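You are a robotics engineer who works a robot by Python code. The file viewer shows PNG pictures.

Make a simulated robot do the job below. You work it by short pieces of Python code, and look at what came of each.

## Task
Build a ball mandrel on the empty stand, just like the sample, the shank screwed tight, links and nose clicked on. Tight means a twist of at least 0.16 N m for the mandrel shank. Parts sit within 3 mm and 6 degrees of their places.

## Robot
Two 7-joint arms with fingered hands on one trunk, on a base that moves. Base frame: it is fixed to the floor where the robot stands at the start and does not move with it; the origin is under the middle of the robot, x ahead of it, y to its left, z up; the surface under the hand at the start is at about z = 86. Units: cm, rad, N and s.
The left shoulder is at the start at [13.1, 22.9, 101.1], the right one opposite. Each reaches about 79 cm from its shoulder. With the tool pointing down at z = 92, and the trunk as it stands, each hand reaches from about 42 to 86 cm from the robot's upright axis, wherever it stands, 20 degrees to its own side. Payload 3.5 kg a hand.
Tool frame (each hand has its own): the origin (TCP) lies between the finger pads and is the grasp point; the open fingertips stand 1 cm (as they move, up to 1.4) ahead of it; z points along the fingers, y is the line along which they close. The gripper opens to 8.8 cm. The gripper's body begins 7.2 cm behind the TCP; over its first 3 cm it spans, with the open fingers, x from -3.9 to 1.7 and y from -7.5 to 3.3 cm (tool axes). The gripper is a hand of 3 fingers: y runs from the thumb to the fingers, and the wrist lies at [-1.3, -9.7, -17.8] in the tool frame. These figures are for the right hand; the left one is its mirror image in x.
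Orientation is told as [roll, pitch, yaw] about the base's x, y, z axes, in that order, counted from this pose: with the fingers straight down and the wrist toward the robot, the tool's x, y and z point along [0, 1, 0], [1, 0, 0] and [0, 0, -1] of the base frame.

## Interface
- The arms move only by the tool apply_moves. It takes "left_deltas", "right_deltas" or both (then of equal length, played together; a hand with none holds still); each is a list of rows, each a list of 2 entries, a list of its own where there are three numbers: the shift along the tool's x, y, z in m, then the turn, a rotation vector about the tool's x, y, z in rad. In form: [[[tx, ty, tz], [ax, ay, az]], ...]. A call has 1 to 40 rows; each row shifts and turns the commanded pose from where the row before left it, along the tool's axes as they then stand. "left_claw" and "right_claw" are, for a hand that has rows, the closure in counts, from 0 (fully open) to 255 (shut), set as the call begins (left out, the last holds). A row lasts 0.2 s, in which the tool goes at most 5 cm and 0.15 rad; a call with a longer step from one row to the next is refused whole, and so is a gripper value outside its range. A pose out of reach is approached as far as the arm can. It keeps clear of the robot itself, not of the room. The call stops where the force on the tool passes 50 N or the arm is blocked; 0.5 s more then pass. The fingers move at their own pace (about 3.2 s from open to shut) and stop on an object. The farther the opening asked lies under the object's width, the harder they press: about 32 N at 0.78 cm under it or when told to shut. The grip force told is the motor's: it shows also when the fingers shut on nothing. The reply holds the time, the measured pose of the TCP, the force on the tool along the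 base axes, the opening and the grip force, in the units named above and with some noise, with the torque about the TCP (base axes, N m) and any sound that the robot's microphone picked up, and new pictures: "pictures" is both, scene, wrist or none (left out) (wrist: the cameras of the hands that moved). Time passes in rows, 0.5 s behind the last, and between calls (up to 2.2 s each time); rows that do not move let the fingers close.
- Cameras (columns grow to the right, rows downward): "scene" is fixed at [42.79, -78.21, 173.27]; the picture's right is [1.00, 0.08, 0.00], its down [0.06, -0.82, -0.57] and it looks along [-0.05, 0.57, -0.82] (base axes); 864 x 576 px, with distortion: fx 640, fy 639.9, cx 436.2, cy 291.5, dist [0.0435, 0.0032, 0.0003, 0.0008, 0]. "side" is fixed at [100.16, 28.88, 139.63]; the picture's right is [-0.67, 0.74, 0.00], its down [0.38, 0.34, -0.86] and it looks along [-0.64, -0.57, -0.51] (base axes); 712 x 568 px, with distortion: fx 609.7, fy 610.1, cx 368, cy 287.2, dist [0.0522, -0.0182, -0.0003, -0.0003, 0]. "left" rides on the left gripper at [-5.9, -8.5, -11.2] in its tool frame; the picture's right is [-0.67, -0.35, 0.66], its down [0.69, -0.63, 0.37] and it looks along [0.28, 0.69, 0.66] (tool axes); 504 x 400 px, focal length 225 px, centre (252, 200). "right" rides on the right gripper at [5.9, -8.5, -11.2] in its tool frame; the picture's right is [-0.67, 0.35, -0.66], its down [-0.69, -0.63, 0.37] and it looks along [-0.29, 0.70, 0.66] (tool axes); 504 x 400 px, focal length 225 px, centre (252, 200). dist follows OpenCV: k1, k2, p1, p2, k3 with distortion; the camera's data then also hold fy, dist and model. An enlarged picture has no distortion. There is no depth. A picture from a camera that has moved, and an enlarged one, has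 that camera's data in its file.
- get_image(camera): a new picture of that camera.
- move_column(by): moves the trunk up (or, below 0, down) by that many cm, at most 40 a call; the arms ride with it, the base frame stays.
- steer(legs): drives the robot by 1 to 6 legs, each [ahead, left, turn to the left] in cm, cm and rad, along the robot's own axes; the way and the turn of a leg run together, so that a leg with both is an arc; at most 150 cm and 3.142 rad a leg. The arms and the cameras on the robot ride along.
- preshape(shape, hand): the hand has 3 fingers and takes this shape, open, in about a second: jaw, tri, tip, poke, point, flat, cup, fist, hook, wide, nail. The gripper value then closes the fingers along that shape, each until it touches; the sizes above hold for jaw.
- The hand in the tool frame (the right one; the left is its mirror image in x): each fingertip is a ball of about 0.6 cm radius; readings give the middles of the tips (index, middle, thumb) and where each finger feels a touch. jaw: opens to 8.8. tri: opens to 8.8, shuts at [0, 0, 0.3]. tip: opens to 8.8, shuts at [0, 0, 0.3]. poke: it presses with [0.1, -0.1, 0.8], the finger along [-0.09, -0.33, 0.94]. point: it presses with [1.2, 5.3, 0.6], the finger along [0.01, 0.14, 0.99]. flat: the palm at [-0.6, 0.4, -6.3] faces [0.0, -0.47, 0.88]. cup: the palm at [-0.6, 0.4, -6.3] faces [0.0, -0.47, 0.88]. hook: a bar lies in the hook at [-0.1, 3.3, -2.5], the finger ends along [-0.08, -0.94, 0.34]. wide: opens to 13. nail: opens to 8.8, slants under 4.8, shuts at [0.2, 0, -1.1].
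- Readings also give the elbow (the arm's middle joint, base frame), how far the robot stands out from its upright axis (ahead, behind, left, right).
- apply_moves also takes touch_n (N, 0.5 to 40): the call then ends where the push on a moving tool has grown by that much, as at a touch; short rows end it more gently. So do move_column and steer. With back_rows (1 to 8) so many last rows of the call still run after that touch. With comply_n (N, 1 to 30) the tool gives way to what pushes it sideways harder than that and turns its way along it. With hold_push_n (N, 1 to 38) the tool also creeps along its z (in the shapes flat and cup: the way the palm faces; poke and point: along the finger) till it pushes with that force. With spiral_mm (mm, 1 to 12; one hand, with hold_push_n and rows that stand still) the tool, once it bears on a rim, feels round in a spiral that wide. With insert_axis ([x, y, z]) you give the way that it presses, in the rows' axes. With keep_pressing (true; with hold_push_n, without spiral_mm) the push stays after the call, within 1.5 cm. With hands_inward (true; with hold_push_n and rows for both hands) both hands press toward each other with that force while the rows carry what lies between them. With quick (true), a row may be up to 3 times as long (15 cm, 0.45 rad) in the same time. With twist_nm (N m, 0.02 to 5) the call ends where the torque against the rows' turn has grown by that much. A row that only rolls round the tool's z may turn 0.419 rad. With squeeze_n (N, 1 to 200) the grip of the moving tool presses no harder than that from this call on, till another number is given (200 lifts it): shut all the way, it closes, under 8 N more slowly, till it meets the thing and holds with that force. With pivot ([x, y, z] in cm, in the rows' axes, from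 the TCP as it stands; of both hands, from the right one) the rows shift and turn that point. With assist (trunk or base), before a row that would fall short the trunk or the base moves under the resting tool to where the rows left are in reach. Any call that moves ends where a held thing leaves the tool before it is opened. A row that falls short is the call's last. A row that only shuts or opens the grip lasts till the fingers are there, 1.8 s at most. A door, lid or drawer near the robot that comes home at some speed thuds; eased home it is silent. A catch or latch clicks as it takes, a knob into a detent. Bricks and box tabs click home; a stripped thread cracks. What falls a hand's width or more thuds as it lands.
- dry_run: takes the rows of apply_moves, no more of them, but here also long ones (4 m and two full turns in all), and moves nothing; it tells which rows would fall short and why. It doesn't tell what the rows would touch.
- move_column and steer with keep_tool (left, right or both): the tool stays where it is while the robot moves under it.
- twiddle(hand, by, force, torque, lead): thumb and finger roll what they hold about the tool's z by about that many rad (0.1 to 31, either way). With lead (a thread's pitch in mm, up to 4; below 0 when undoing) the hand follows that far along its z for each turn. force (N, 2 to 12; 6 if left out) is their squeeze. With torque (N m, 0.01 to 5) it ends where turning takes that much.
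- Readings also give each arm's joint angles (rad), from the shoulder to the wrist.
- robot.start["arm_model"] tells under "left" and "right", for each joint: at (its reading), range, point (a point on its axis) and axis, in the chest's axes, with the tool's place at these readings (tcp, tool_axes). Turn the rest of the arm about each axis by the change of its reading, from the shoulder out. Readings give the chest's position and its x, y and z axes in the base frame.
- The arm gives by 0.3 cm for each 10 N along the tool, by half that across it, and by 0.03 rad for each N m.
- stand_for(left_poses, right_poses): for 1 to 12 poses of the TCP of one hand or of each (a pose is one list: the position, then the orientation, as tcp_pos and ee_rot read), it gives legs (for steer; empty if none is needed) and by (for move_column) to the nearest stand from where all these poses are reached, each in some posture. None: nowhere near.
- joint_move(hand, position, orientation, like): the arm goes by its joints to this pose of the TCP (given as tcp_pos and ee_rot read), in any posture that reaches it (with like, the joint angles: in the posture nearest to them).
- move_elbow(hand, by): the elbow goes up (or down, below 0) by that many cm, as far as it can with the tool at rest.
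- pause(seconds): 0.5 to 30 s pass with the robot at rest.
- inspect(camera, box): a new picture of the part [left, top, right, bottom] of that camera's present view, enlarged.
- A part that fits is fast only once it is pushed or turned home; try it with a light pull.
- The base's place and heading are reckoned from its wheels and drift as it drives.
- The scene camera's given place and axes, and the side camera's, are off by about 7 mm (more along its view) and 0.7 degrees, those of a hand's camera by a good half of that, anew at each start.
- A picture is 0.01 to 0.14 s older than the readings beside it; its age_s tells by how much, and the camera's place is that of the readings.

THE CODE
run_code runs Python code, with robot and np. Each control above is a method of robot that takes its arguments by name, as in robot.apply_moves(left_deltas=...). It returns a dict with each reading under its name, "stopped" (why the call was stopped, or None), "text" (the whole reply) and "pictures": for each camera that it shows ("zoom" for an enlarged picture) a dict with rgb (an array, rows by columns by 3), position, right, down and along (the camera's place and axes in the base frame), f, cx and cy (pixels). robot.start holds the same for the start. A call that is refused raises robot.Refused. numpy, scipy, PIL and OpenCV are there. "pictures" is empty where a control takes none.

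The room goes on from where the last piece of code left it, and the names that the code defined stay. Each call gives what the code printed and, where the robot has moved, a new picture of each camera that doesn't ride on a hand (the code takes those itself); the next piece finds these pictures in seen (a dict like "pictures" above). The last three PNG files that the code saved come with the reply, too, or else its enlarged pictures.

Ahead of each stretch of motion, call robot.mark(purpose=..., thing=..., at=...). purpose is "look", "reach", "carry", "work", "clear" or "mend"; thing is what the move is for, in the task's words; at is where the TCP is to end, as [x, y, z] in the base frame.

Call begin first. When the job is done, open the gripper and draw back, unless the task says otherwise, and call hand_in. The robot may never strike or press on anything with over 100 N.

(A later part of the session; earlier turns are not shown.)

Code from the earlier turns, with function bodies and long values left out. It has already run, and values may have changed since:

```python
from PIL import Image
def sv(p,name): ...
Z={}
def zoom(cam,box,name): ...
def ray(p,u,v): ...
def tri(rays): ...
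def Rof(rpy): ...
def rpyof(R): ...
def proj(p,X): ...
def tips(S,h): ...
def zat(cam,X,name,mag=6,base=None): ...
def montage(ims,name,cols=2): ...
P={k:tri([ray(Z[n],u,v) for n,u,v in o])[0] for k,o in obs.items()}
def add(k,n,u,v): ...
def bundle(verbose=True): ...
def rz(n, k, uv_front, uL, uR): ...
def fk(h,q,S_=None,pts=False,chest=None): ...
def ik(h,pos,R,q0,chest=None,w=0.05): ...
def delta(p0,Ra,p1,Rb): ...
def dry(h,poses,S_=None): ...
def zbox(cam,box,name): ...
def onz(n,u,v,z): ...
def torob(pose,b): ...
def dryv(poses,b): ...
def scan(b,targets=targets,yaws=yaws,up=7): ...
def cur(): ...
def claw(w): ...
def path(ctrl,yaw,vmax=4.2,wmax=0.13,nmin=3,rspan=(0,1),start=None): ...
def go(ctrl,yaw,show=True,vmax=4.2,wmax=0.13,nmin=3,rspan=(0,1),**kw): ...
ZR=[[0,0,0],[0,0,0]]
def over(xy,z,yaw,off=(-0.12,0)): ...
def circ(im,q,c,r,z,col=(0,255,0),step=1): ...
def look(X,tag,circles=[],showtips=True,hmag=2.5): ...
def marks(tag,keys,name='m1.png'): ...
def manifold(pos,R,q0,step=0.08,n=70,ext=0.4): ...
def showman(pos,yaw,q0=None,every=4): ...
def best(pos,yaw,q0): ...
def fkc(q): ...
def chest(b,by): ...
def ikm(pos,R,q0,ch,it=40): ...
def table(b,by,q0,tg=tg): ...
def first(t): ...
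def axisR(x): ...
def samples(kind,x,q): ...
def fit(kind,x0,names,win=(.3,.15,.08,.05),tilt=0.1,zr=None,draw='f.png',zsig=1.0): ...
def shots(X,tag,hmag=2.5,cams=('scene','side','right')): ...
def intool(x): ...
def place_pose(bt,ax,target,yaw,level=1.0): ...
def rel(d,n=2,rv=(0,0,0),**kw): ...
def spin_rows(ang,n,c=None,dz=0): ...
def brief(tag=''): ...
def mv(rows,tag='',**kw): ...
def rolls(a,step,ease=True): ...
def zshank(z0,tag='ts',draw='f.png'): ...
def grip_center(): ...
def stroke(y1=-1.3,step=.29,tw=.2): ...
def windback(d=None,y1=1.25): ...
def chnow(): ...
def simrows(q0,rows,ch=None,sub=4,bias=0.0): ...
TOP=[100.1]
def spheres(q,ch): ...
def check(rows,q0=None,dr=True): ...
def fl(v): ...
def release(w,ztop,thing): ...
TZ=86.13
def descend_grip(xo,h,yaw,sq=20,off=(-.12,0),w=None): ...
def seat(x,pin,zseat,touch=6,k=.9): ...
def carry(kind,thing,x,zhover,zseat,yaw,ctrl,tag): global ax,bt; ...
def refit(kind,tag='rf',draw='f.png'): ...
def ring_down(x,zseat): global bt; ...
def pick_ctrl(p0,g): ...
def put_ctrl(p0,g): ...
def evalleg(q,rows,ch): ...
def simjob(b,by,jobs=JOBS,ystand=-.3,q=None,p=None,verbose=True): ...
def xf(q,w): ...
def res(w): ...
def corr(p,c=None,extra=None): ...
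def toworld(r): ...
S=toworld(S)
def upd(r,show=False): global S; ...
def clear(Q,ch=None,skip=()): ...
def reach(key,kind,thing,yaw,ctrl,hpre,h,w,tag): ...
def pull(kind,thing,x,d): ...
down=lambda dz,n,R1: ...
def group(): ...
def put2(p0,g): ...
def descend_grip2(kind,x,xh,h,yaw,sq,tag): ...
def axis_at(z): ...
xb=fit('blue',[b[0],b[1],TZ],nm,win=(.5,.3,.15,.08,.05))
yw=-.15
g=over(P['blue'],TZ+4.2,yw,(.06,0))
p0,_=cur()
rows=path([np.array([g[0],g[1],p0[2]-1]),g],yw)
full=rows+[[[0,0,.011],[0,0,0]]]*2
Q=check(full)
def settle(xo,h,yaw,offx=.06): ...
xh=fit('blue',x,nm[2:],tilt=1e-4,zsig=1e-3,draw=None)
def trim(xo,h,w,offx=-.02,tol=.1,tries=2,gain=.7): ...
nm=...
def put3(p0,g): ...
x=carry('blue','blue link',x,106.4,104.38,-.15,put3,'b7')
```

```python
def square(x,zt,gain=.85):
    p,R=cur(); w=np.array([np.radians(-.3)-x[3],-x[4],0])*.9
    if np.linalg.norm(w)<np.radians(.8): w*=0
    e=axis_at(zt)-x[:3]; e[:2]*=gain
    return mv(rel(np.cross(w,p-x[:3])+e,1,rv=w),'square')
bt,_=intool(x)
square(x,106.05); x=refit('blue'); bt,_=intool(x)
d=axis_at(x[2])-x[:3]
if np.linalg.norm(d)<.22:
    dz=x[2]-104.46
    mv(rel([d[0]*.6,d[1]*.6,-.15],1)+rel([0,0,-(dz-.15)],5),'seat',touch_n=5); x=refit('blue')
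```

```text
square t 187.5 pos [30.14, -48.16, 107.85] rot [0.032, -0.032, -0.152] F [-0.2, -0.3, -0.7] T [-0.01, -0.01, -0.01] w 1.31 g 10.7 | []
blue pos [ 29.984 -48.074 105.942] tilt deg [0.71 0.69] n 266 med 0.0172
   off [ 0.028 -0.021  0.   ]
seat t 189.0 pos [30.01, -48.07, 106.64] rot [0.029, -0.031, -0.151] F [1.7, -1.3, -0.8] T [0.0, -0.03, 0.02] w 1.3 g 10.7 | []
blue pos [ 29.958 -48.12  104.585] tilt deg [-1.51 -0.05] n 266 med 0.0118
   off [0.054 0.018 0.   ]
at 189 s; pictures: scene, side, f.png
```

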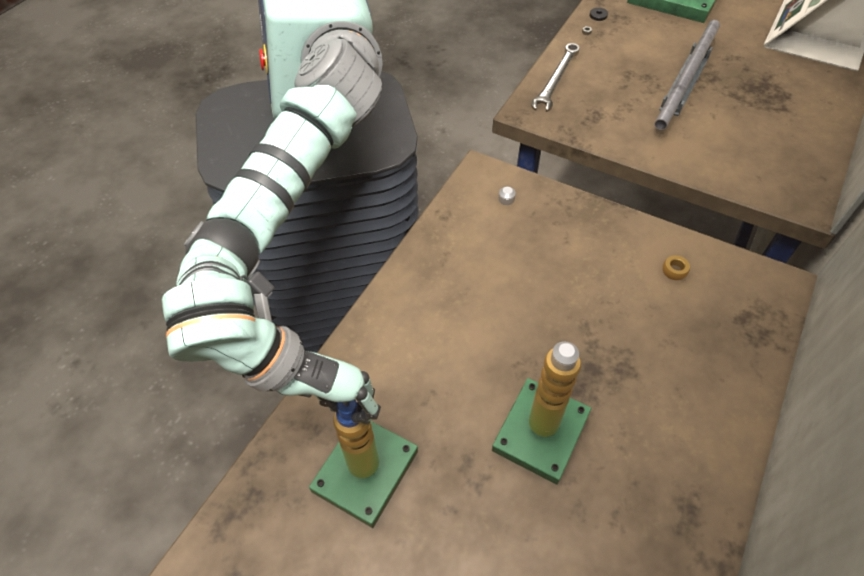

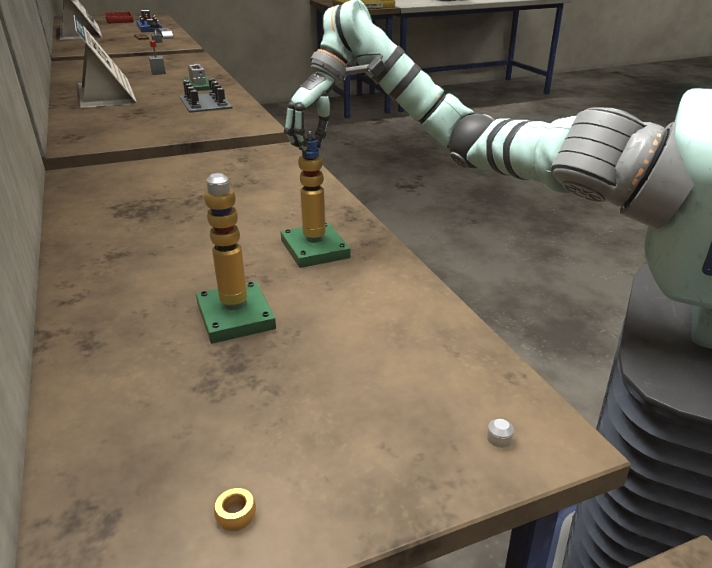

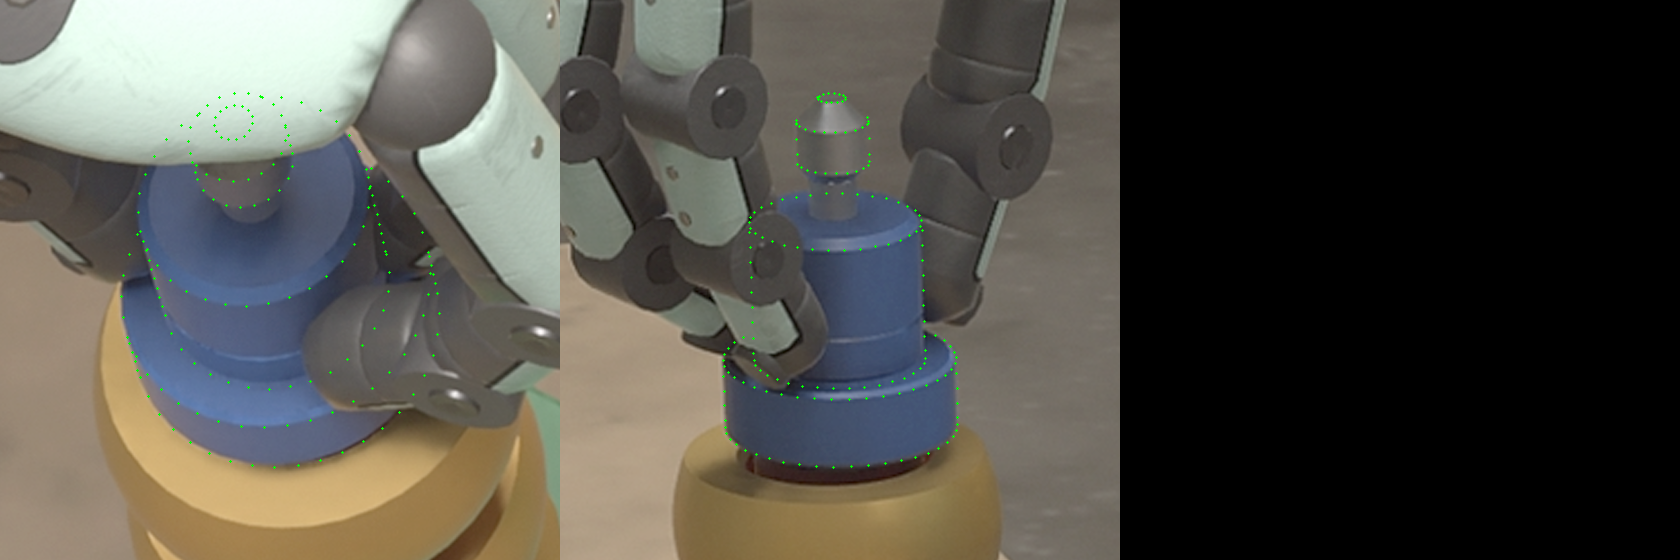

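```python
def stack(tag='sk',draw='f2.png'):
    nm=shots(axis_at(103.5),tag,cams=('scene','side'))
    a=fit('ring',axis_at(99.67),nm,draw=None,tilt=.01); b=fit('ring',axis_at(102.55),nm,draw=None,tilt=.01)
    im=Z[tag+'_side']['rgb']; Image.fromarray(im[30:530,200:510]).resize((620,1000),Image.BICUBIC).save(draw); return a,b
p,R=cur(); robot.mark(purpose='work',thing='blue link',at=fl(p-[0,0,.3]))
r=mv(rel([.04,-.12,-.8],6),'press',touch_n=16)
x=refit('blue'); stack(); print(S['right_fingertips'],S.get('right_touch'))
```

```text
press t 190.6 pos [30.05, -48.15, 106.12] rot [0.028, -0.033, -0.149] F [-0.9, 0.0, 10.6] T [0.04, 0.01, 0.03] w 1.26 g 11.5 | ['heard: snap']
blue pos [ 30.015 -48.139 104.37 ] tilt deg [-0.43 -0.05] n 276 med 0.0126
   off [-0.003  0.036  0.   ]
ring pos [ 30.023 -48.115  99.616] tilt deg [-0.48 -0.67] n 193 med 0.0107
ring pos [ 30.083 -48.155 102.496] tilt deg [-0.36 -0.23] n 205 med 0.0096
[[0.61, 1.16, 0.39], [-0.84, 1.25, 0.25], [-0.03, -1.46, 0.37]] [[0.45, 0.96, 0.51], [-0.76, 0.85, 0.3], [-0.02, -1.13, 0.34]]
at 191 s; pictures: scene, side, f.png, f2.png
```

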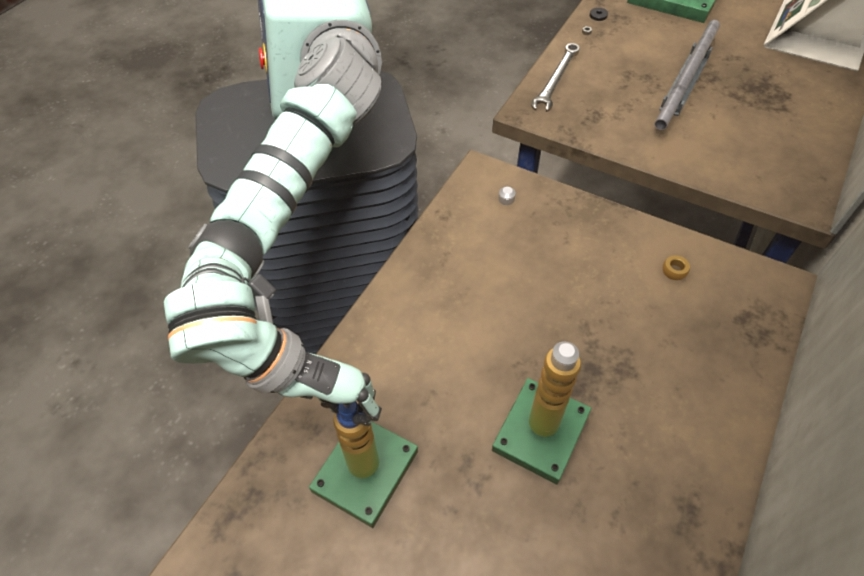

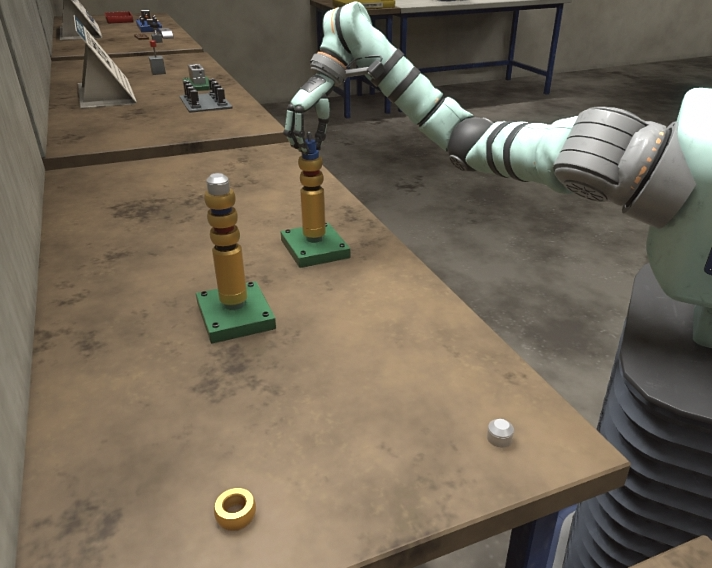

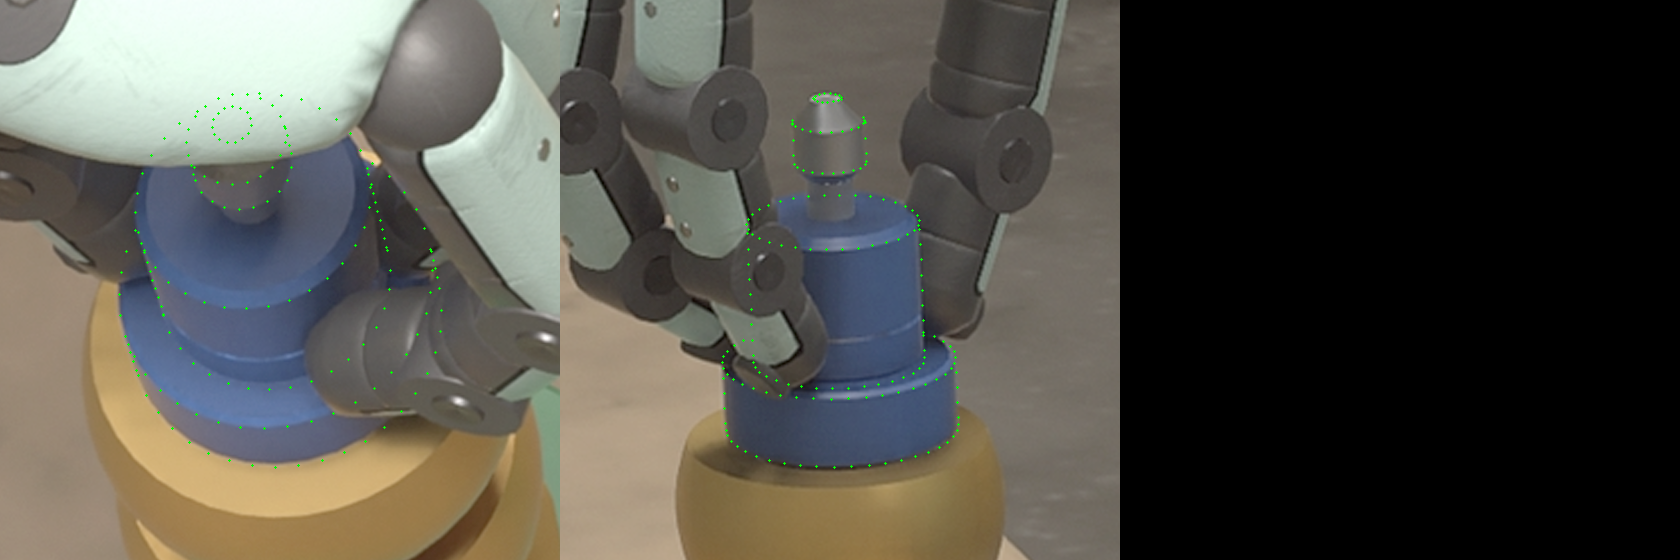

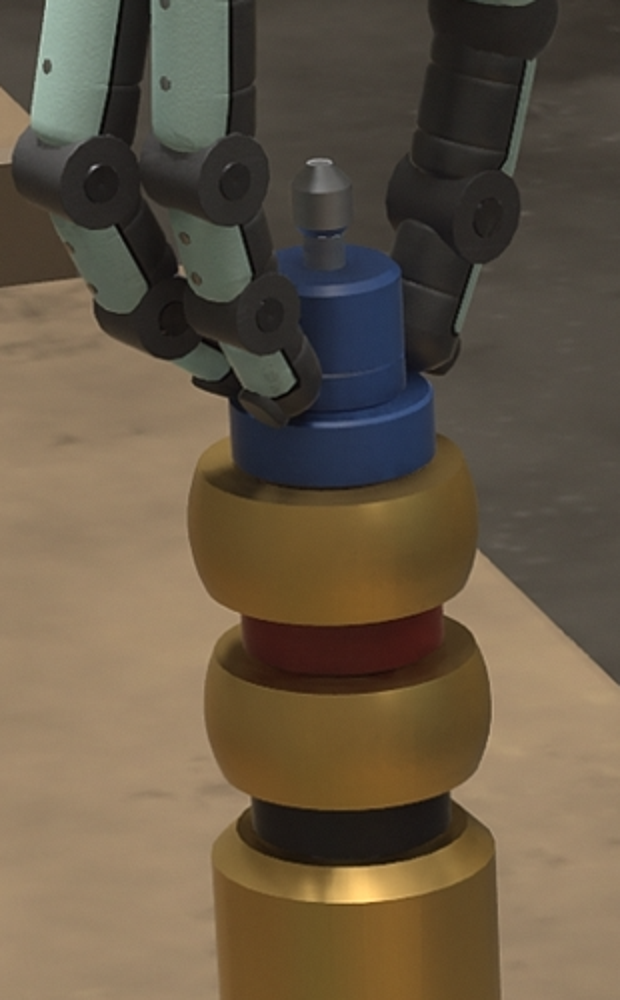

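```python
p,R=cur(); robot.mark(purpose='work',thing='blue link',at=fl(p+[0,0,.3]))
r=mv(rel([-.02,.08,.58],3)+rel([0,.04,.4],3)+[ZR,ZR],'pull')
nm=shots(axis_at(105),'pl',cams=('scene','side')); x=fit('blue',axis_at(104.45),nm); stack(); print(S['right_fingertips'],S.get('right_touch'))
```

```text
pull t 192.3 pos [29.96, -48.31, 106.49] rot [0.03, -0.03, -0.152] F [-0.6, -0.8, -8.1] T [0.01, 0.02, 0.03] w 1.19 g 10.7 | ['right_mean force: [-0.91, 0.26, -7.7]']
blue pos [ 30.013 -48.133 104.369] tilt deg [-0.18  0.  ] n 281 med 0.0136
ring pos [ 30.019 -48.117  99.632] tilt deg [-0.27 -0.29] n 191 med 0.0138
ring pos [ 30.087 -48.152 102.5  ] tilt deg [-0.2  -0.33] n 204 med 0.0098
[[0.61, 1.16, 0.39], [-0.84, 1.25, 0.25], [-0.04, -1.6, 0.29]] [[0.43, 0.85, 0.43], [-0.63, 0.86, 0.32], [0.04, -1.18, 0.33]]
at 192 s; pictures: scene, side, f.png, f2.png
```

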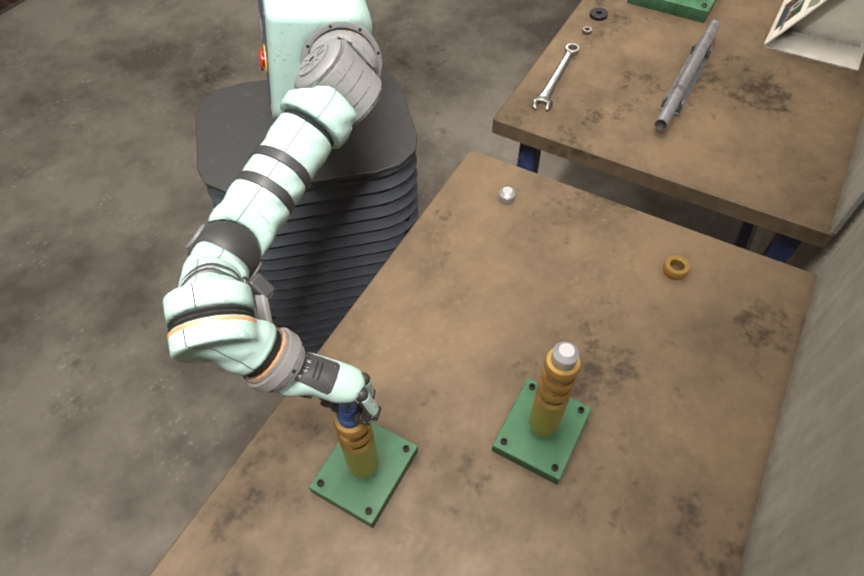

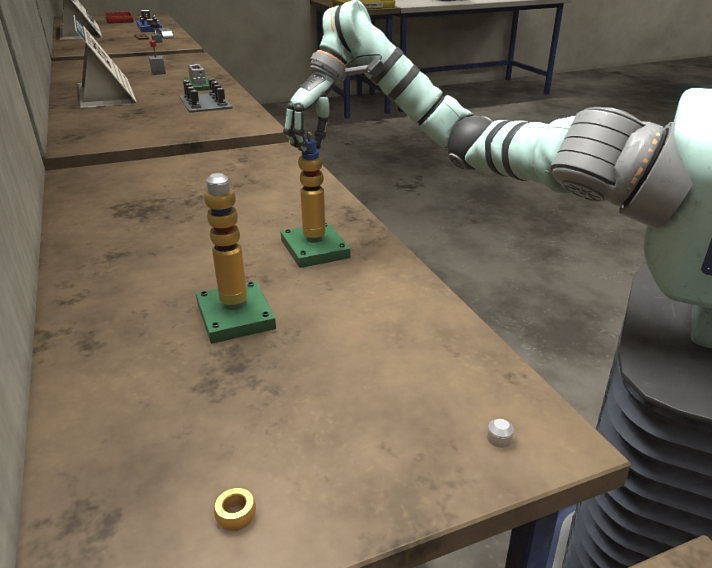

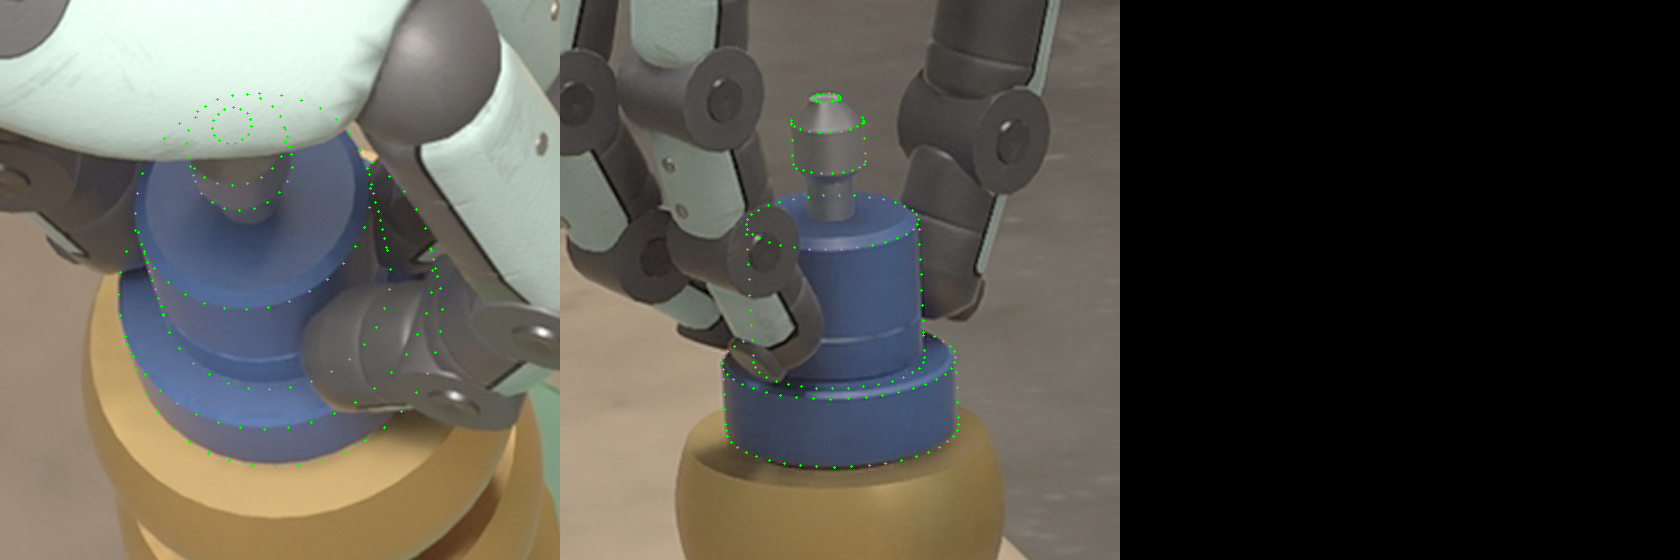

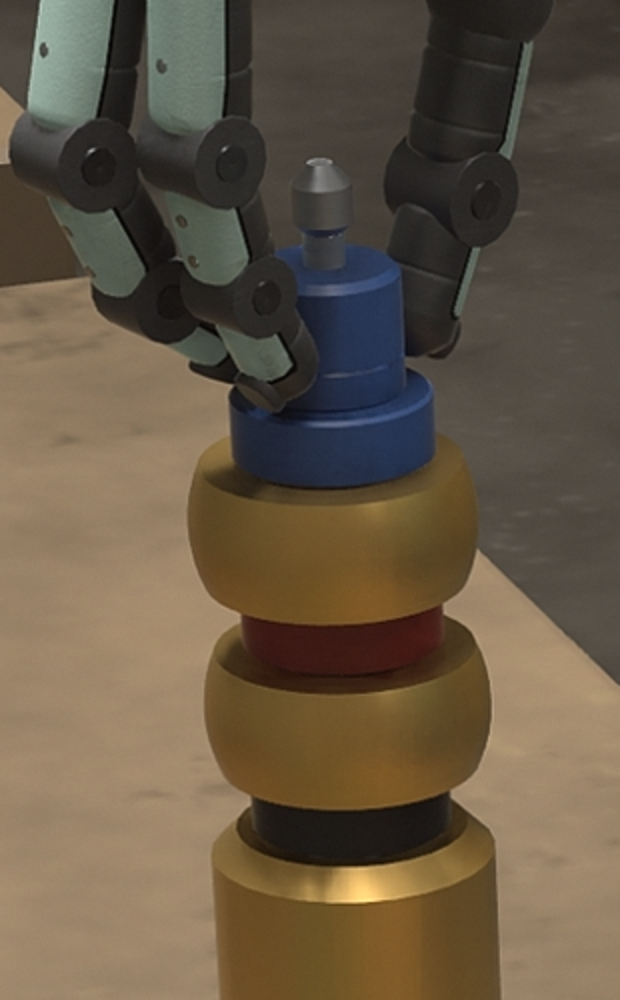

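```python
r=mv(rel([0,-.06,-.6],2),'ease')
if 'heard' not in r['text']:
    p,R=cur(); robot.mark(purpose='clear',thing='blue link',at=fl([p[0],p[1],111]))
    r=mv([ZR]+path([[p[0],p[1],111.1]],-.15,vmax=2.6,nmin=2),'release',right_claw=claw(4.2))
nm=shots(axis_at(105),'pl',cams=('scene','side')); x=fit('blue',axis_at(104.45),nm); stack()
TOP[0]=108.75; p0,_=cur()
for y2 in [-.4,-.2,0,.2]:
    g2=over(P['ring3'],87.3,y2); print('ring3',y2); Q=check(path(pick_ctrl(p0,g2),y2)); print('   ',clear(Q[3:]))
```

```text
ease t 193.2 pos [30.11, -48.23, 106.33] rot [0.031, -0.031, -0.15] F [-1.7, -0.4, 2.5] T [0.02, 0.01, 0.03] w 1.17 g 10.6 | []
release t 195.7 pos [30.03, -48.14, 111.11] rot [0.005, -0.002, -0.151] F [0.6, 0.0, 0.5] T [0.01, -0.01, 0.02] w 4.03 g 0.0 | []
blue pos [ 30.001 -48.131 104.373] tilt deg [-0.29  0.06] n 345 med 0.0112
ring pos [ 30.019 -48.119  99.613] tilt deg [-0.64 -0.66] n 187 med 0.0099
ring pos [ 30.074 -48.158 102.493] tilt deg [-0.57 -0.33] n 211 med 0.0091
ring3 -0.4
  n 25 q [-1.15  2.49  0.62  1.46  1.43 -0.64  1.78] err 0.00 margin 0.00 end 0.00 dq 0.14 elbow [ 47. -14. 124.] {'build': (10.5, 'wrist', 4), 'sample': (12.6, 'wrist', 11), 'table': (14.1, 'fore', 25)}
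   every row is in reach
    {'build': (1.5, 'thumb', 0), 'sample': (3.9, 'tip', 6), 'table': (14.1, 'fore', 22)}
ring3 -0.2
  n 25 q [-1.15  2.45  0.61  1.46  1.4  -0.48  1.52] err 0.00 margin 0.00 end 0.00 dq 0.18 elbow [ 46. -15. 124.] {'build': (10.5, 'wrist', 4), 'sample': (12.3, 'wrist', 12), 'table': (14.1, 'fore', 25)}
   every row is in reach
    {'build': (1.5, 'thumb', 0), 'sample': (4.0, 'tip', 6), 'table': (14.1, 'fore', 22)}
ring3 0
  n 25 q [-1.15  2.43  0.58  1.44  1.56 -0.3   1.1 ] err 0.00 margin 0.00 end 0.00 dq 0.23 elbow [ 46. -16. 124.] {'build': (10.4, 'elbow', 11), 'sample': (11.9, 'wrist', 12), 'table': (14.1, 'fore', 25)}
   every row is in reach
    {'build': (1.5, 'thumb', 0), 'sample': (4.1, 'tip', 6), 'table': (14.1, 'fore', 22)}
ring3 0.2
  n 25 q [-1.15  2.43  0.53  1.39  2.35 -0.19  0.11] err 0.00 margin 0.00 end 0.00 dq 0.28 elbow [ 46. -16. 123.] {'build': (9.9, 'elbow', 11), 'sample': (11.5, 'wrist', 12), 'table': (14.1, 'fore', 25)}
   every row is in reach
    {'build': (1.5, 'thumb', 0), 'sample': (4.3, 'tip', 6), 'table': (14.1, 'fore', 22)}
at 196 s; pictures: scene, side, f.png, f2.png
```

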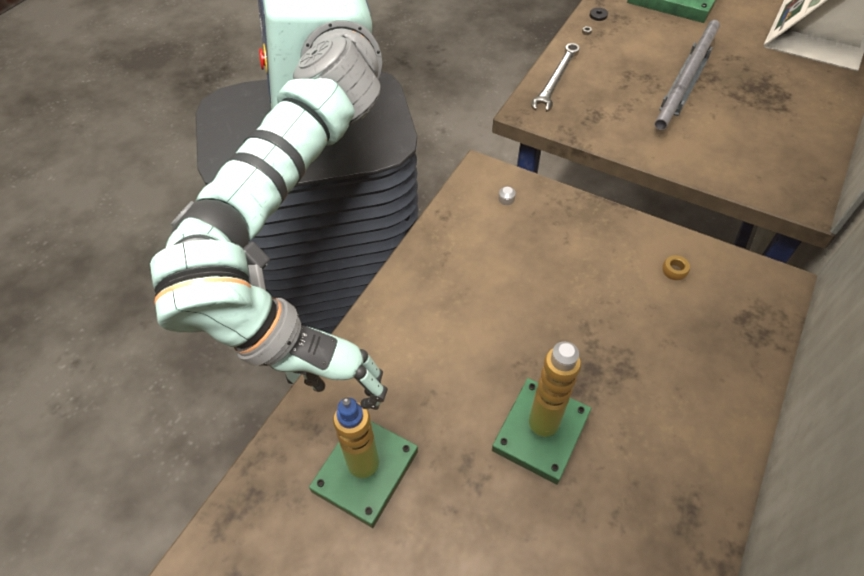

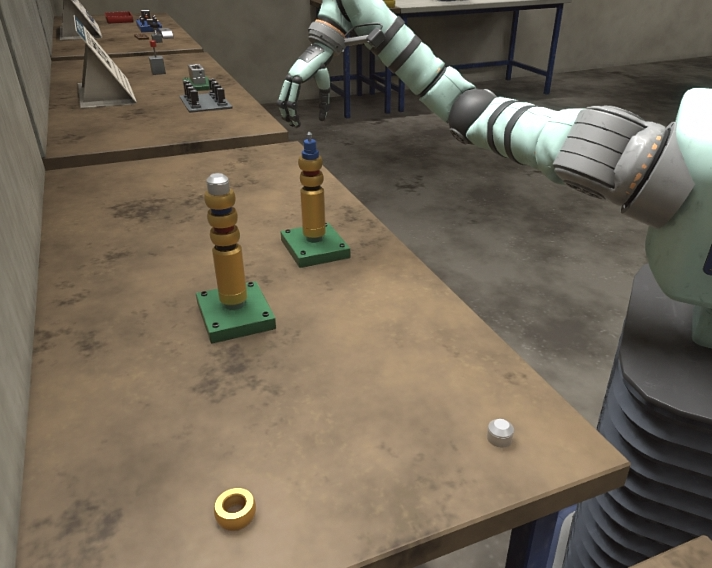

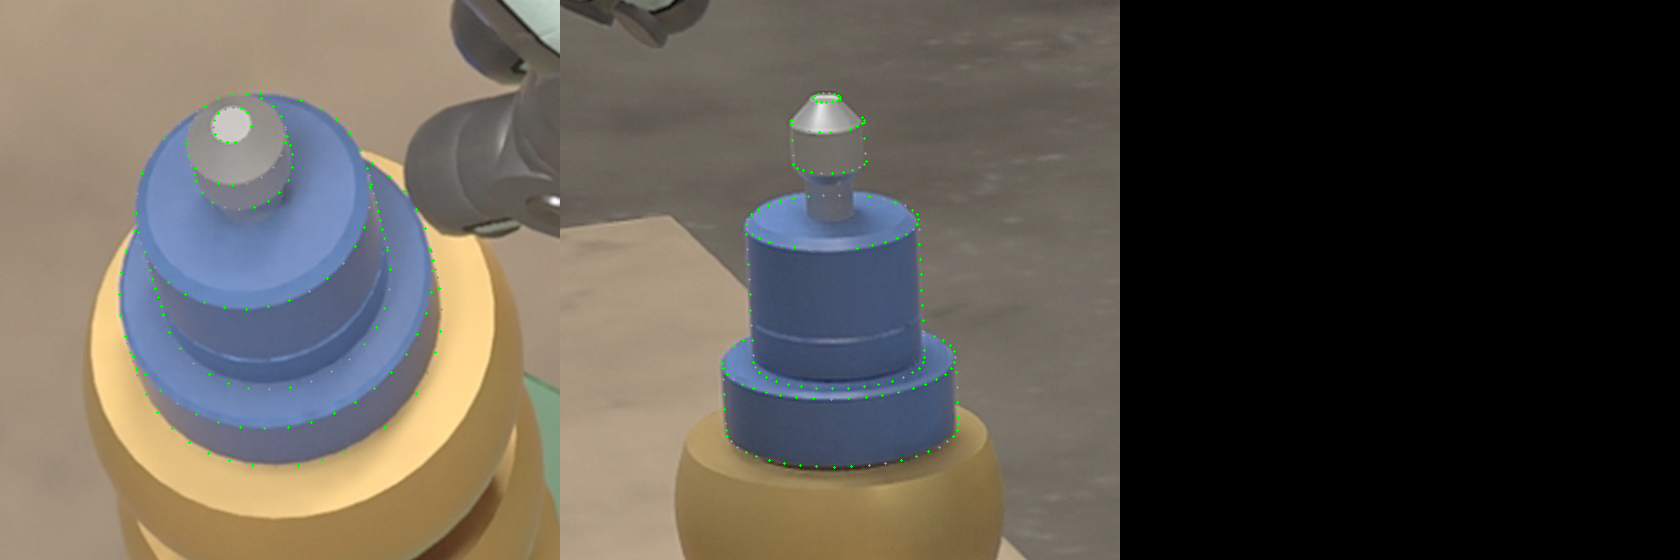

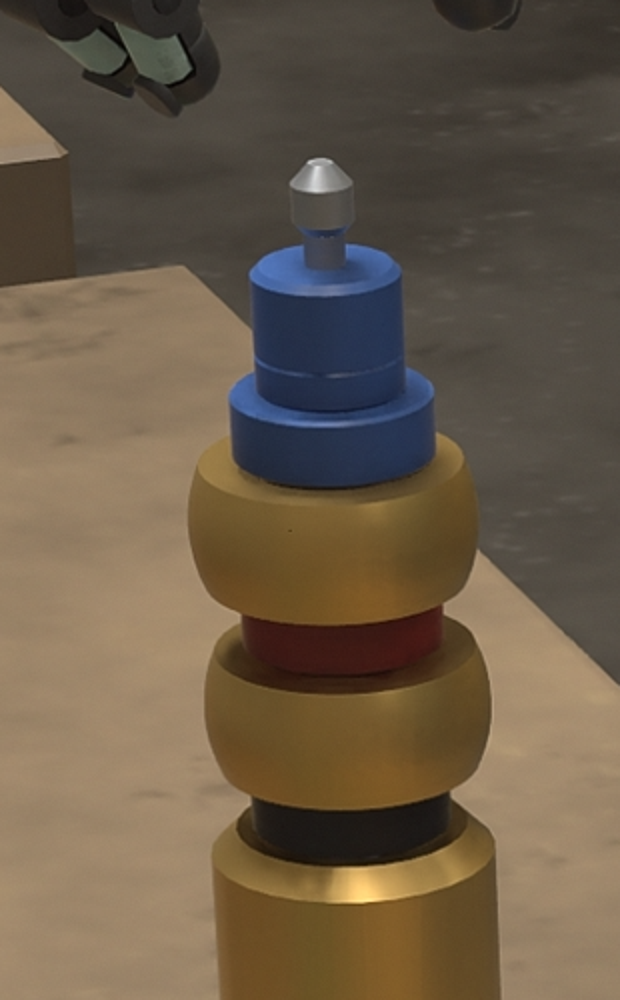

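```python
h=axis_at(110.4)
for via in [[46,-22,111.5],[48,-18,110.5]]:
  for y2 in [-.15,.1,.4,.7]:
    for sp in [1,.4]:
        g2=over(P['ring3'],87.3,y2); print(via,y2,sp)
        rows=path([np.array(via),g2+[-3,-1,11],g2+[0,0,6],g2],y2,rspan=(0,sp)); Q=check(rows); c=clear(Q[3:])
        Q2=check(path([g2+[0,0,11],np.array(via)+[0,0,1],h+[2.5,5,2.8],h+[0,0,2],h],-.15,start=(g2,Rof([0,0,y2])),rspan=(1-sp,1)),Q[-1],dr=False); print('    hand',c['sample'],c['build'],clear(Q2)['sample'])
```

```text
00 end 0.32 dq 0.25 elbow [ 13. -29. 108.] {'build': (10.4, 'wrist', 26), 'sample': (14.9, 'elbow', 9), 'table': (14.1, 'fore', 0)}
    hand (9.4, 'fing', 6) (1.8, 'thumb', 0) (11.5, 'fing', 17)
[46, -22, 111.5] -0.15 0.4
  n 25 q [-1.15  2.44  0.6   1.46  1.42 -0.43  1.44] err 0.00 margin 0.00 end 0.00 dq 0.18 elbow [ 46. -16. 124.] {'build': (10.8, 'wrist', 4), 'sample': (15.6, 'elbow', 17), 'table': (14.1, 'fore', 25)}
   every row is in reach
  n 26 q [-0.77  0.97  1.97  1.33  2.39 -2.54  0.39] err 0.00 margin 0.00 end 0.33 dq 0.25 elbow [ 13. -29. 108.] {'build': (10.4, 'wrist', 26), 'sample': (14.9, 'elbow', 9), 'table': (14.1, 'fore', 0)}
    hand (9.4, 'fing', 6) (1.8, 'thumb', 0) (11.5, 'fing', 17)
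[46, -22, 111.5] 0.1 1
  n 25 q [-1.15  2.43  0.56  1.42  1.83 -0.23  0.72] err 0.00 margin 0.00 end 0.00 dq 0.25 elbow [ 46. -16. 124.] {'build': (10.7, 'wrist', 4), 'sample': (14.5, 'elbow', 17), 'table': (14.1, 'fore', 25)}
   every row is in reach
  n 26 q [-0.81  0.96  1.95  1.33  2.38 -2.47  0.34] err 0.00 margin 0.00 end 0.35 dq 0.31 elbow [ 12. -28. 109.] {'build': (10.4, 'wrist', 26), 'sample': (14.1, 'elbow', 9), 'table': (14.1, 'fore', 0)}
    hand (9.6, 'fing', 5) (1.8, 'thumb', 0) (11.6, 'fing', 17)
[46, -22, 111.5] 0.1 0.4
  n 25 q [-1.13  2.44  0.52  1.42  1.86 -0.21  0.7 ] err 0.00 margin 0.02 end 0.02 dq 0.29 elbow [ 46. -16. 124.] {'build': (10.7, 'wrist', 4), 'sample': (14.0, 'elbow', 17), 'table': (14.1, 'fore', 25)}
   every row is in reach
  n 26 q [-0.83  0.95  1.93  1.33  2.37 -2.42  0.3 ] err 0.00 margin 0.02 end 0.32 dq 0.33 elbow [ 11. -28. 109.] {'build': (10.4, 'wrist', 26), 'sample': (13.8, 'elbow', 9), 'table': (14.1, 'fore', 0)}
    hand (9.7, 'fing', 5) (1.8, 'thumb', 0) (11.8, 'fing', 17)
[46, -22, 111.5] 0.4 1
  n 25 q [-1.15  2.4   0.55  1.38  2.81 -0.25 -0.5 ] err 1.00 margin 0.00 end 0.00 dq 0.37 elbow [ 45. -17. 124.] {'build': (10.6, 'upper', 15), 'sample': (13.0, 'elbow', 17), 'table': (14.8, 'fore', 25)}
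   every row is in reach
  n 26 q [ 1.97  2.56 -1.51  1.48  1.88 -1.49  0.63] err 22.96 margin 0.00 end 0.00 dq 0.80 elbow [ 18. -28. 119.] {'build': (13.5, 'elbow', 26), 'sample': (12.8, 'wrist', 20), 'table': (14.8, 'fore', 0)}
    hand (9.7, 'fing', 5) (1.8, 'thumb', 0) (3.4, 'tip', 20)
[46, -22, 111.5] 0.4 0.4
  n 25 q [ 0.52  1.37 -0.39  1.46  1.65 -1.    0.29] err 0.00 margin 0.20 end 1.05 dq 0.66 elbow [ 41. -24. 108.] {'build': (10.2, 'upper', 15), 'sample': (9.5, 'elbow', 20), 'table': (14.1, 'fore', 25)}
   every row is in reach
  n 26 q [ 1.86  2.57 -1.47  0.71  2.61 -1.98 -0.25] err 15.52 margin 0.00 end 0.00 dq 1.06 elbow [ 17. -27. 121.] {'build': (12.0, 'wrist', 24), 'sample': (9.4, 'elbow', 5), 'table': (14.1, 'fore', 0)}
    hand (9.5, 'elbow', 17) (1.7, 'thumb', 0) (0.8, 'tip', 19)
[46, -22, 111.5] 0.7 1
  n 25 q [ 0.55  1.31 -0.34  1.31  1.93 -1.13 -0.19] err 0.00 margin 0.20 end 0.93 dq 0.60 elbow [ 42. -23. 106.] {'build': (10.2, 'upper', 15), 'sample': (9.0, 'elbow', 20), 'table': (13.4, 'elbow', 25)}
   every row is in reach
  n 26 q [-0.89  0.93  1.9   1.34  2.37 -2.32  0.24] err 0.00 margin 0.19 end 0.26 dq 0.59 elbow [ 10. -28. 110.] {'build': (10.4, 'wrist', 26), 'sample': (8.8, 'elbow', 5), 'table': (13.4, 'elbow', 0)}
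    hand (9.0, 'elbow', 17) (1.8, 'thumb', 0) (8.8, 'elbow', 5)
[46, -22, 111.5] 0.7 0.4
  n 25 q [ 0.52  1.24 -0.23  1.31  1.88 -1.22 -0.16] err 0.00 margin 0.20 end 0.99 dq 0.34 elbow [ 42. -23. 105.] {'build': (9.4, 'elbow', 11), 'sample': (8.6, 'elbow', 19), 'table': (12.2, 'elbow', 25)}
   every row is in reach
  n 26 q [-0.89  0.93  1.9   1.34  2.37 -2.32  0.24] err 0.00 margin 0.10 end 0.26 dq 0.32 elbow [ 10. -28. 110.] {'build': (10.1, 'elbow', 13), 'sample': (8.4, 'elbow', 6), 'table': (12.2, 'elbow', 0)}
    hand (8.6, 'elbow', 16) (1.7, 'thumb', 0) (8.4, 'elbow', 6)
[48, -18, 110.5] -0.15 1
  n 26 q [-1.15  2.44  0.6   1.46  1.42 -0.43  1.44] err 0.00 margin 0.00 end 0.00 dq 0.17 elbow [ 46. -16. 124.] {'build': (10.7, 'wrist', 4), 'sample': (15.9, 'elbow', 18), 'table': (14.1, 'fore', 26)}
   every row is in reach
  n 26 q [-0.74  0.98  1.98  1.33  2.41 -2.6   0.43] err 0.00 margin 0.00 end 0.27 dq 0.26 elbow [ 13. -29. 108.] {'build': (10.4, 'wrist', 26), 'sample': (15.2, 'elbow', 9), 'table': (14.1, 'fore', 0)}
    hand (9.7, 'fing', 6) (1.7, 'thumb', 0) (11.6, 'fing', 17)
[48, -18, 110.5] -0.15 0.4
  n 26 q [-1.15  2.44  0.6   1.46  1.42 -0.43  1.44] err 0.00 margin 0.00 end 0.00 dq 0.17 elbow [ 46. -16. 124.] {'build': (10.7, 'wrist', 4), 'sample': (15.9, 'elbow', 18), 'table': (14.1, 'fore', 26)}
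   every row is in reach
  n 26 q [-0.74  0.98  1.98  1.33  2.41 -2.6   0.43] err 0.00 margin 0.00 end 0.27 dq 0.26 elbow [ 13. -29. 108.] {'build': (10.4, 'wrist', 26), 'sample': (15.2, 'elbow', 9), 'table': (14.1, 'fore', 0)}
    hand (9.7, 'fing', 6) (1.7, 'thumb', 0) (11.6, 'fing', 17)
[48, -18, 110.5] 0.1 1
  n 26 q [-1.15  2.43  0.56  1.42  1.83 -0.23  0.72] err 0.00 margin 0.00 end 0.00 dq 0.23 elbow [ 46. -16. 124.] {'build': (10.6, 'wrist', 4), 'sample': (15.0, 'elbow', 18), 'table': (14.1, 'fore', 26)}
   every row is in reach
  n 26 q [-0.78  0.97  1.96  1.33  2.39 -2.52  0.37] err 0.00 margin 0.00 end 0.34 dq 0.32 elbow [ 12. -28. 108.] {'build': (10.4, 'wrist', 26), 'sample': (14.4, 'elbow', 9), 'table': (14.1, 'fore', 0)}
    hand (9.9, 'fing', 6) (1.7, 'thumb', 0) (11.7, 'fing', 18)
[48, -18, 110.5] 0.1 0.4
  n 26 q [-1.15  2.43  0.55  1.42  1.84 -0.22  0.71] err 0.00 margin 0.01 end 0.01 dq 0.26 elbow [ 46. -16. 124.] {'build': (10.6, 'wrist', 4), 'sample': (14.4, 'elbow', 17), 'table': (14.1, 'fore', 26)}
   every row is in reach
  n 26 q [-0.83  0.95  1.94  1.33  2.37 -2.43  0.31] err 0.00 margin 0.01 end 0.33 dq 0.30 elbow [ 11. -28. 109.] {'build': (10.4, 'wrist', 26), 'sample': (14.3, 'elbow', 9), 'table': (14.1, 'fore', 0)}
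    hand (10.1, 'fing', 5) (1.7, 'thumb', 0) (11.8, 'fing', 18)
[48, -18, 110.5] 0.4 1
  n 26 q [-1.15  2.4   0.55  1.38  2.84 -0.26 -0.53] err 0.96 margin 0.00 end 0.00 dq 0.34 elbow [ 45. -17. 124.] {'build': (10.6, 'wrist', 4), 'sample': (13.6, 'elbow', 18), 'table': (14.8, 'fore', 26)}
   every row is in reach
  n 26 q [ 1.44  2.57 -1.74  1.43  2.01 -1.07  0.08] err 25.04 margin 0.00 end 0.00 dq 0.87 elbow [ 17. -26. 126.] {'build': (8.4, 'wrist', 26), 'sample': (6.3, 'wrist', 20), 'table': (14.8, 'fore', 0)}
    hand (10.1, 'fing', 6) (1.7, 'thumb', 0) (-1.0, 'knuck', 20)
[48, -18, 110.5] 0.4 0.4
  n 26 q [ 0.54  1.4  -0.46  1.46  1.67 -0.96  0.28] err 0.00 margin 0.20 end 1.05 dq 0.71 elbow [ 41. -24. 109.] {'build': (10.2, 'upper', 15), 'sample': (9.6, 'elbow', 21), 'table': (14.1, 'fore', 26)}
   every row is in reach
  n 26 q [ 2.39  2.56 -1.14  0.79  2.   -2.3  -0.13] err 21.82 margin 0.00 end 0.00 dq 1.47 elbow [ 20. -28. 114.] {'build': (8.7, 'elbow', 26), 'sample': (8.6, 'wrist', 18), 'table': (14.1, 'fore', 0)}
    hand (9.6, 'elbow', 18) (1.7, 'thumb', 0) (1.0, 'thumb', 19)
[48, -18, 110.5] 0.7 1
  n 26 q [ 0.56  1.32 -0.36  1.31  1.95 -1.12 -0.2 ] err 0.00 margin 0.20 end 0.92 dq 0.58 elbow [ 42. -23. 107.] {'build': (10.3, 'upper', 15), 'sample': (9.0, 'elbow', 21), 'table': (13.7, 'elbow', 26)}
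   every row is in reach
  n 26 q [ 1.41  2.15 -1.55  2.24  0.98 -1.21  2.44] err 50.22 margin 0.00 end 0.27 dq 1.71 elbow [ 30. -27. 125.] {'build': (12.2, 'upper', 13), 'sample': (8.8, 'elbow', 5), 'table': (13.7, 'elbow', 0)}
    hand (9.0, 'elbow', 18) (1.7, 'thumb', 0) (8.8, 'elbow', 5)
[48, -18, 110.5] 0.7 0.4
  n 26 q [ 0.53  1.25 -0.24  1.31  1.88 -1.21 -0.16] err 0.00 margin 0.20 end 0.98 dq 0.33 elbow [ 42. -23. 105.] {'build': (9.7, 'elbow', 12), 'sample': (8.7, 'elbow', 20), 'table': (12.3, 'elbow', 26)}
   every row is in reach
  n 26 q [-0.89  0.93  1.9   1.34  2.37 -2.33  0.25] err 0.00 margin 0.10 end 0.27 dq 0.33 elbow [ 10. -28. 110.] {'build': (10.1, 'upper', 11), 'sample': (8.6, 'elbow', 6), 'table': (12.3, 'elbow', 0)}
    hand (8.7, 'elbow', 17) (1.7, 'thumb', 0) (8.6, 'elbow', 6)
at 196 s; pictures: scene, side
```

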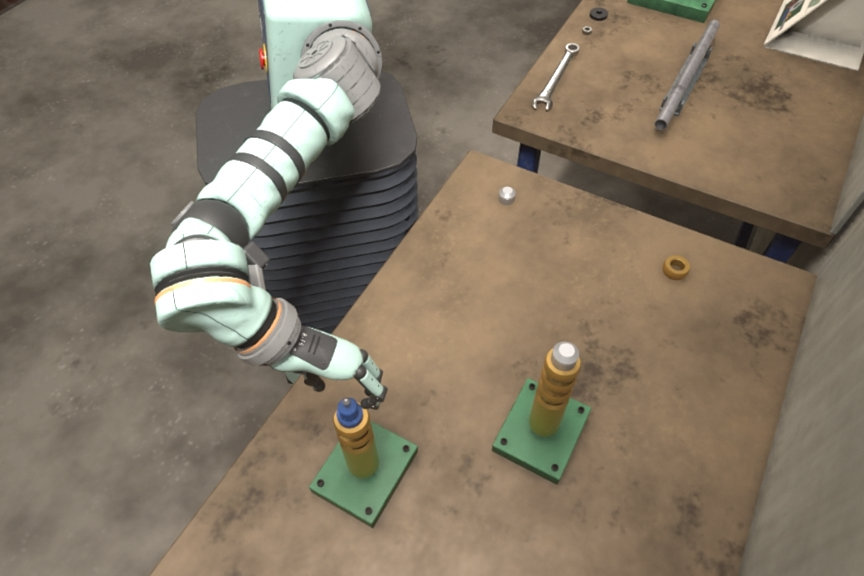

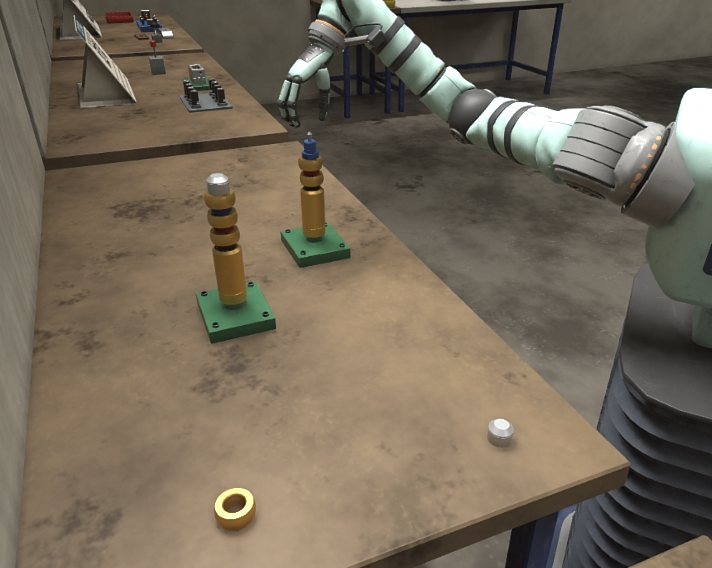

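```python
nm=shots([*P['ring3'][:2],87],'g0',cams=('scene','side')); x3=fit('ring',[*P['ring3'][:2],TZ],nm,tilt=1e-3,draw=None)
nm=shots([*P['nose'][:2],87],'n0',cams=('scene','side')); xn=fit('nose',[*P['nose'][:2],TZ],nm,tilt=1e-3,draw=None)
yw=.8; via=np.array([46,-21,111.3]); g=over(x3,TZ+3.6,yw,(-.05,0))
robot.mark(purpose='reach',thing='third ball',at=fl([g[0],g[1],TZ+1.17]))
rows=path([via,g+[-3,-1,9],g+[0,0,4],g],yw,rspan=(0,.42)); full=rows+[[[0,0,.012],[0,0,0]]]*2; Q=check(full,dr=False); print(clear(Q))
t=robot.dry_run(right_deltas=full)['text']; assert t.startswith('every'),t
mv(rows,'reach',right_claw=claw(5.9)); print(S['right_joint angles'],S['right_elbow'],clear([S['right_joint angles']]))
nm=shots([*x3[:2],87.5],'g1',3); xh=fit('ring',x3,nm[2:],tilt=1e-4,zsig=1e-3,win=(.5,.3,.15,.08,.05)); print(intool(x3)[0],intool(xh)[0])
```

```text
ring pos [ 77.38  -10.32   86.141] tilt deg [-0.02 -0.01] n 259 med 0.0071
nose pos [49.105  4.471 86.131] tilt deg [-0.02 -0.03] n 209 med 0.0061
  n 27 q [ 0.56  1.23 -0.23  1.25  1.96 -1.28 -0.29] err 0.00 margin 0.14 end 0.90 dq 0.35 elbow [ 43. -22. 105.] {'build': (9.3, 'elbow', 11), 'sample': (8.4, 'elbow', 19), 'table': (12.1, 'elbow', 27)}
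{'build': (1.2, 'tip', 0), 'sample': (8.4, 'elbow', 19), 'table': (12.1, 'elbow', 27)}
reach t 201.1 pos [77.5, -10.47, 89.53] rot [-0.001, 0.003, 0.8] F [0.0, -0.2, 0.5] T [0.0, 0.01, 0.01] w 5.89 g 0.1 | []
[0.567, 1.241, -0.183, 1.269, 1.969, -1.351, -0.243] [42.91, -22.05, 105.35] {'build': (20.5, 'upper', 0), 'sample': (9.9, 'elbow', 0), 'table': (12.7, 'upper', 0)}
ring pos [ 77.42  -10.388  86.141] tilt deg [-0.02 -0.01] n 127 med 0.0059
[0.194 0.034 3.388] [0.118 0.013 3.389]
at 201 s; pictures: scene, side, f.png
```

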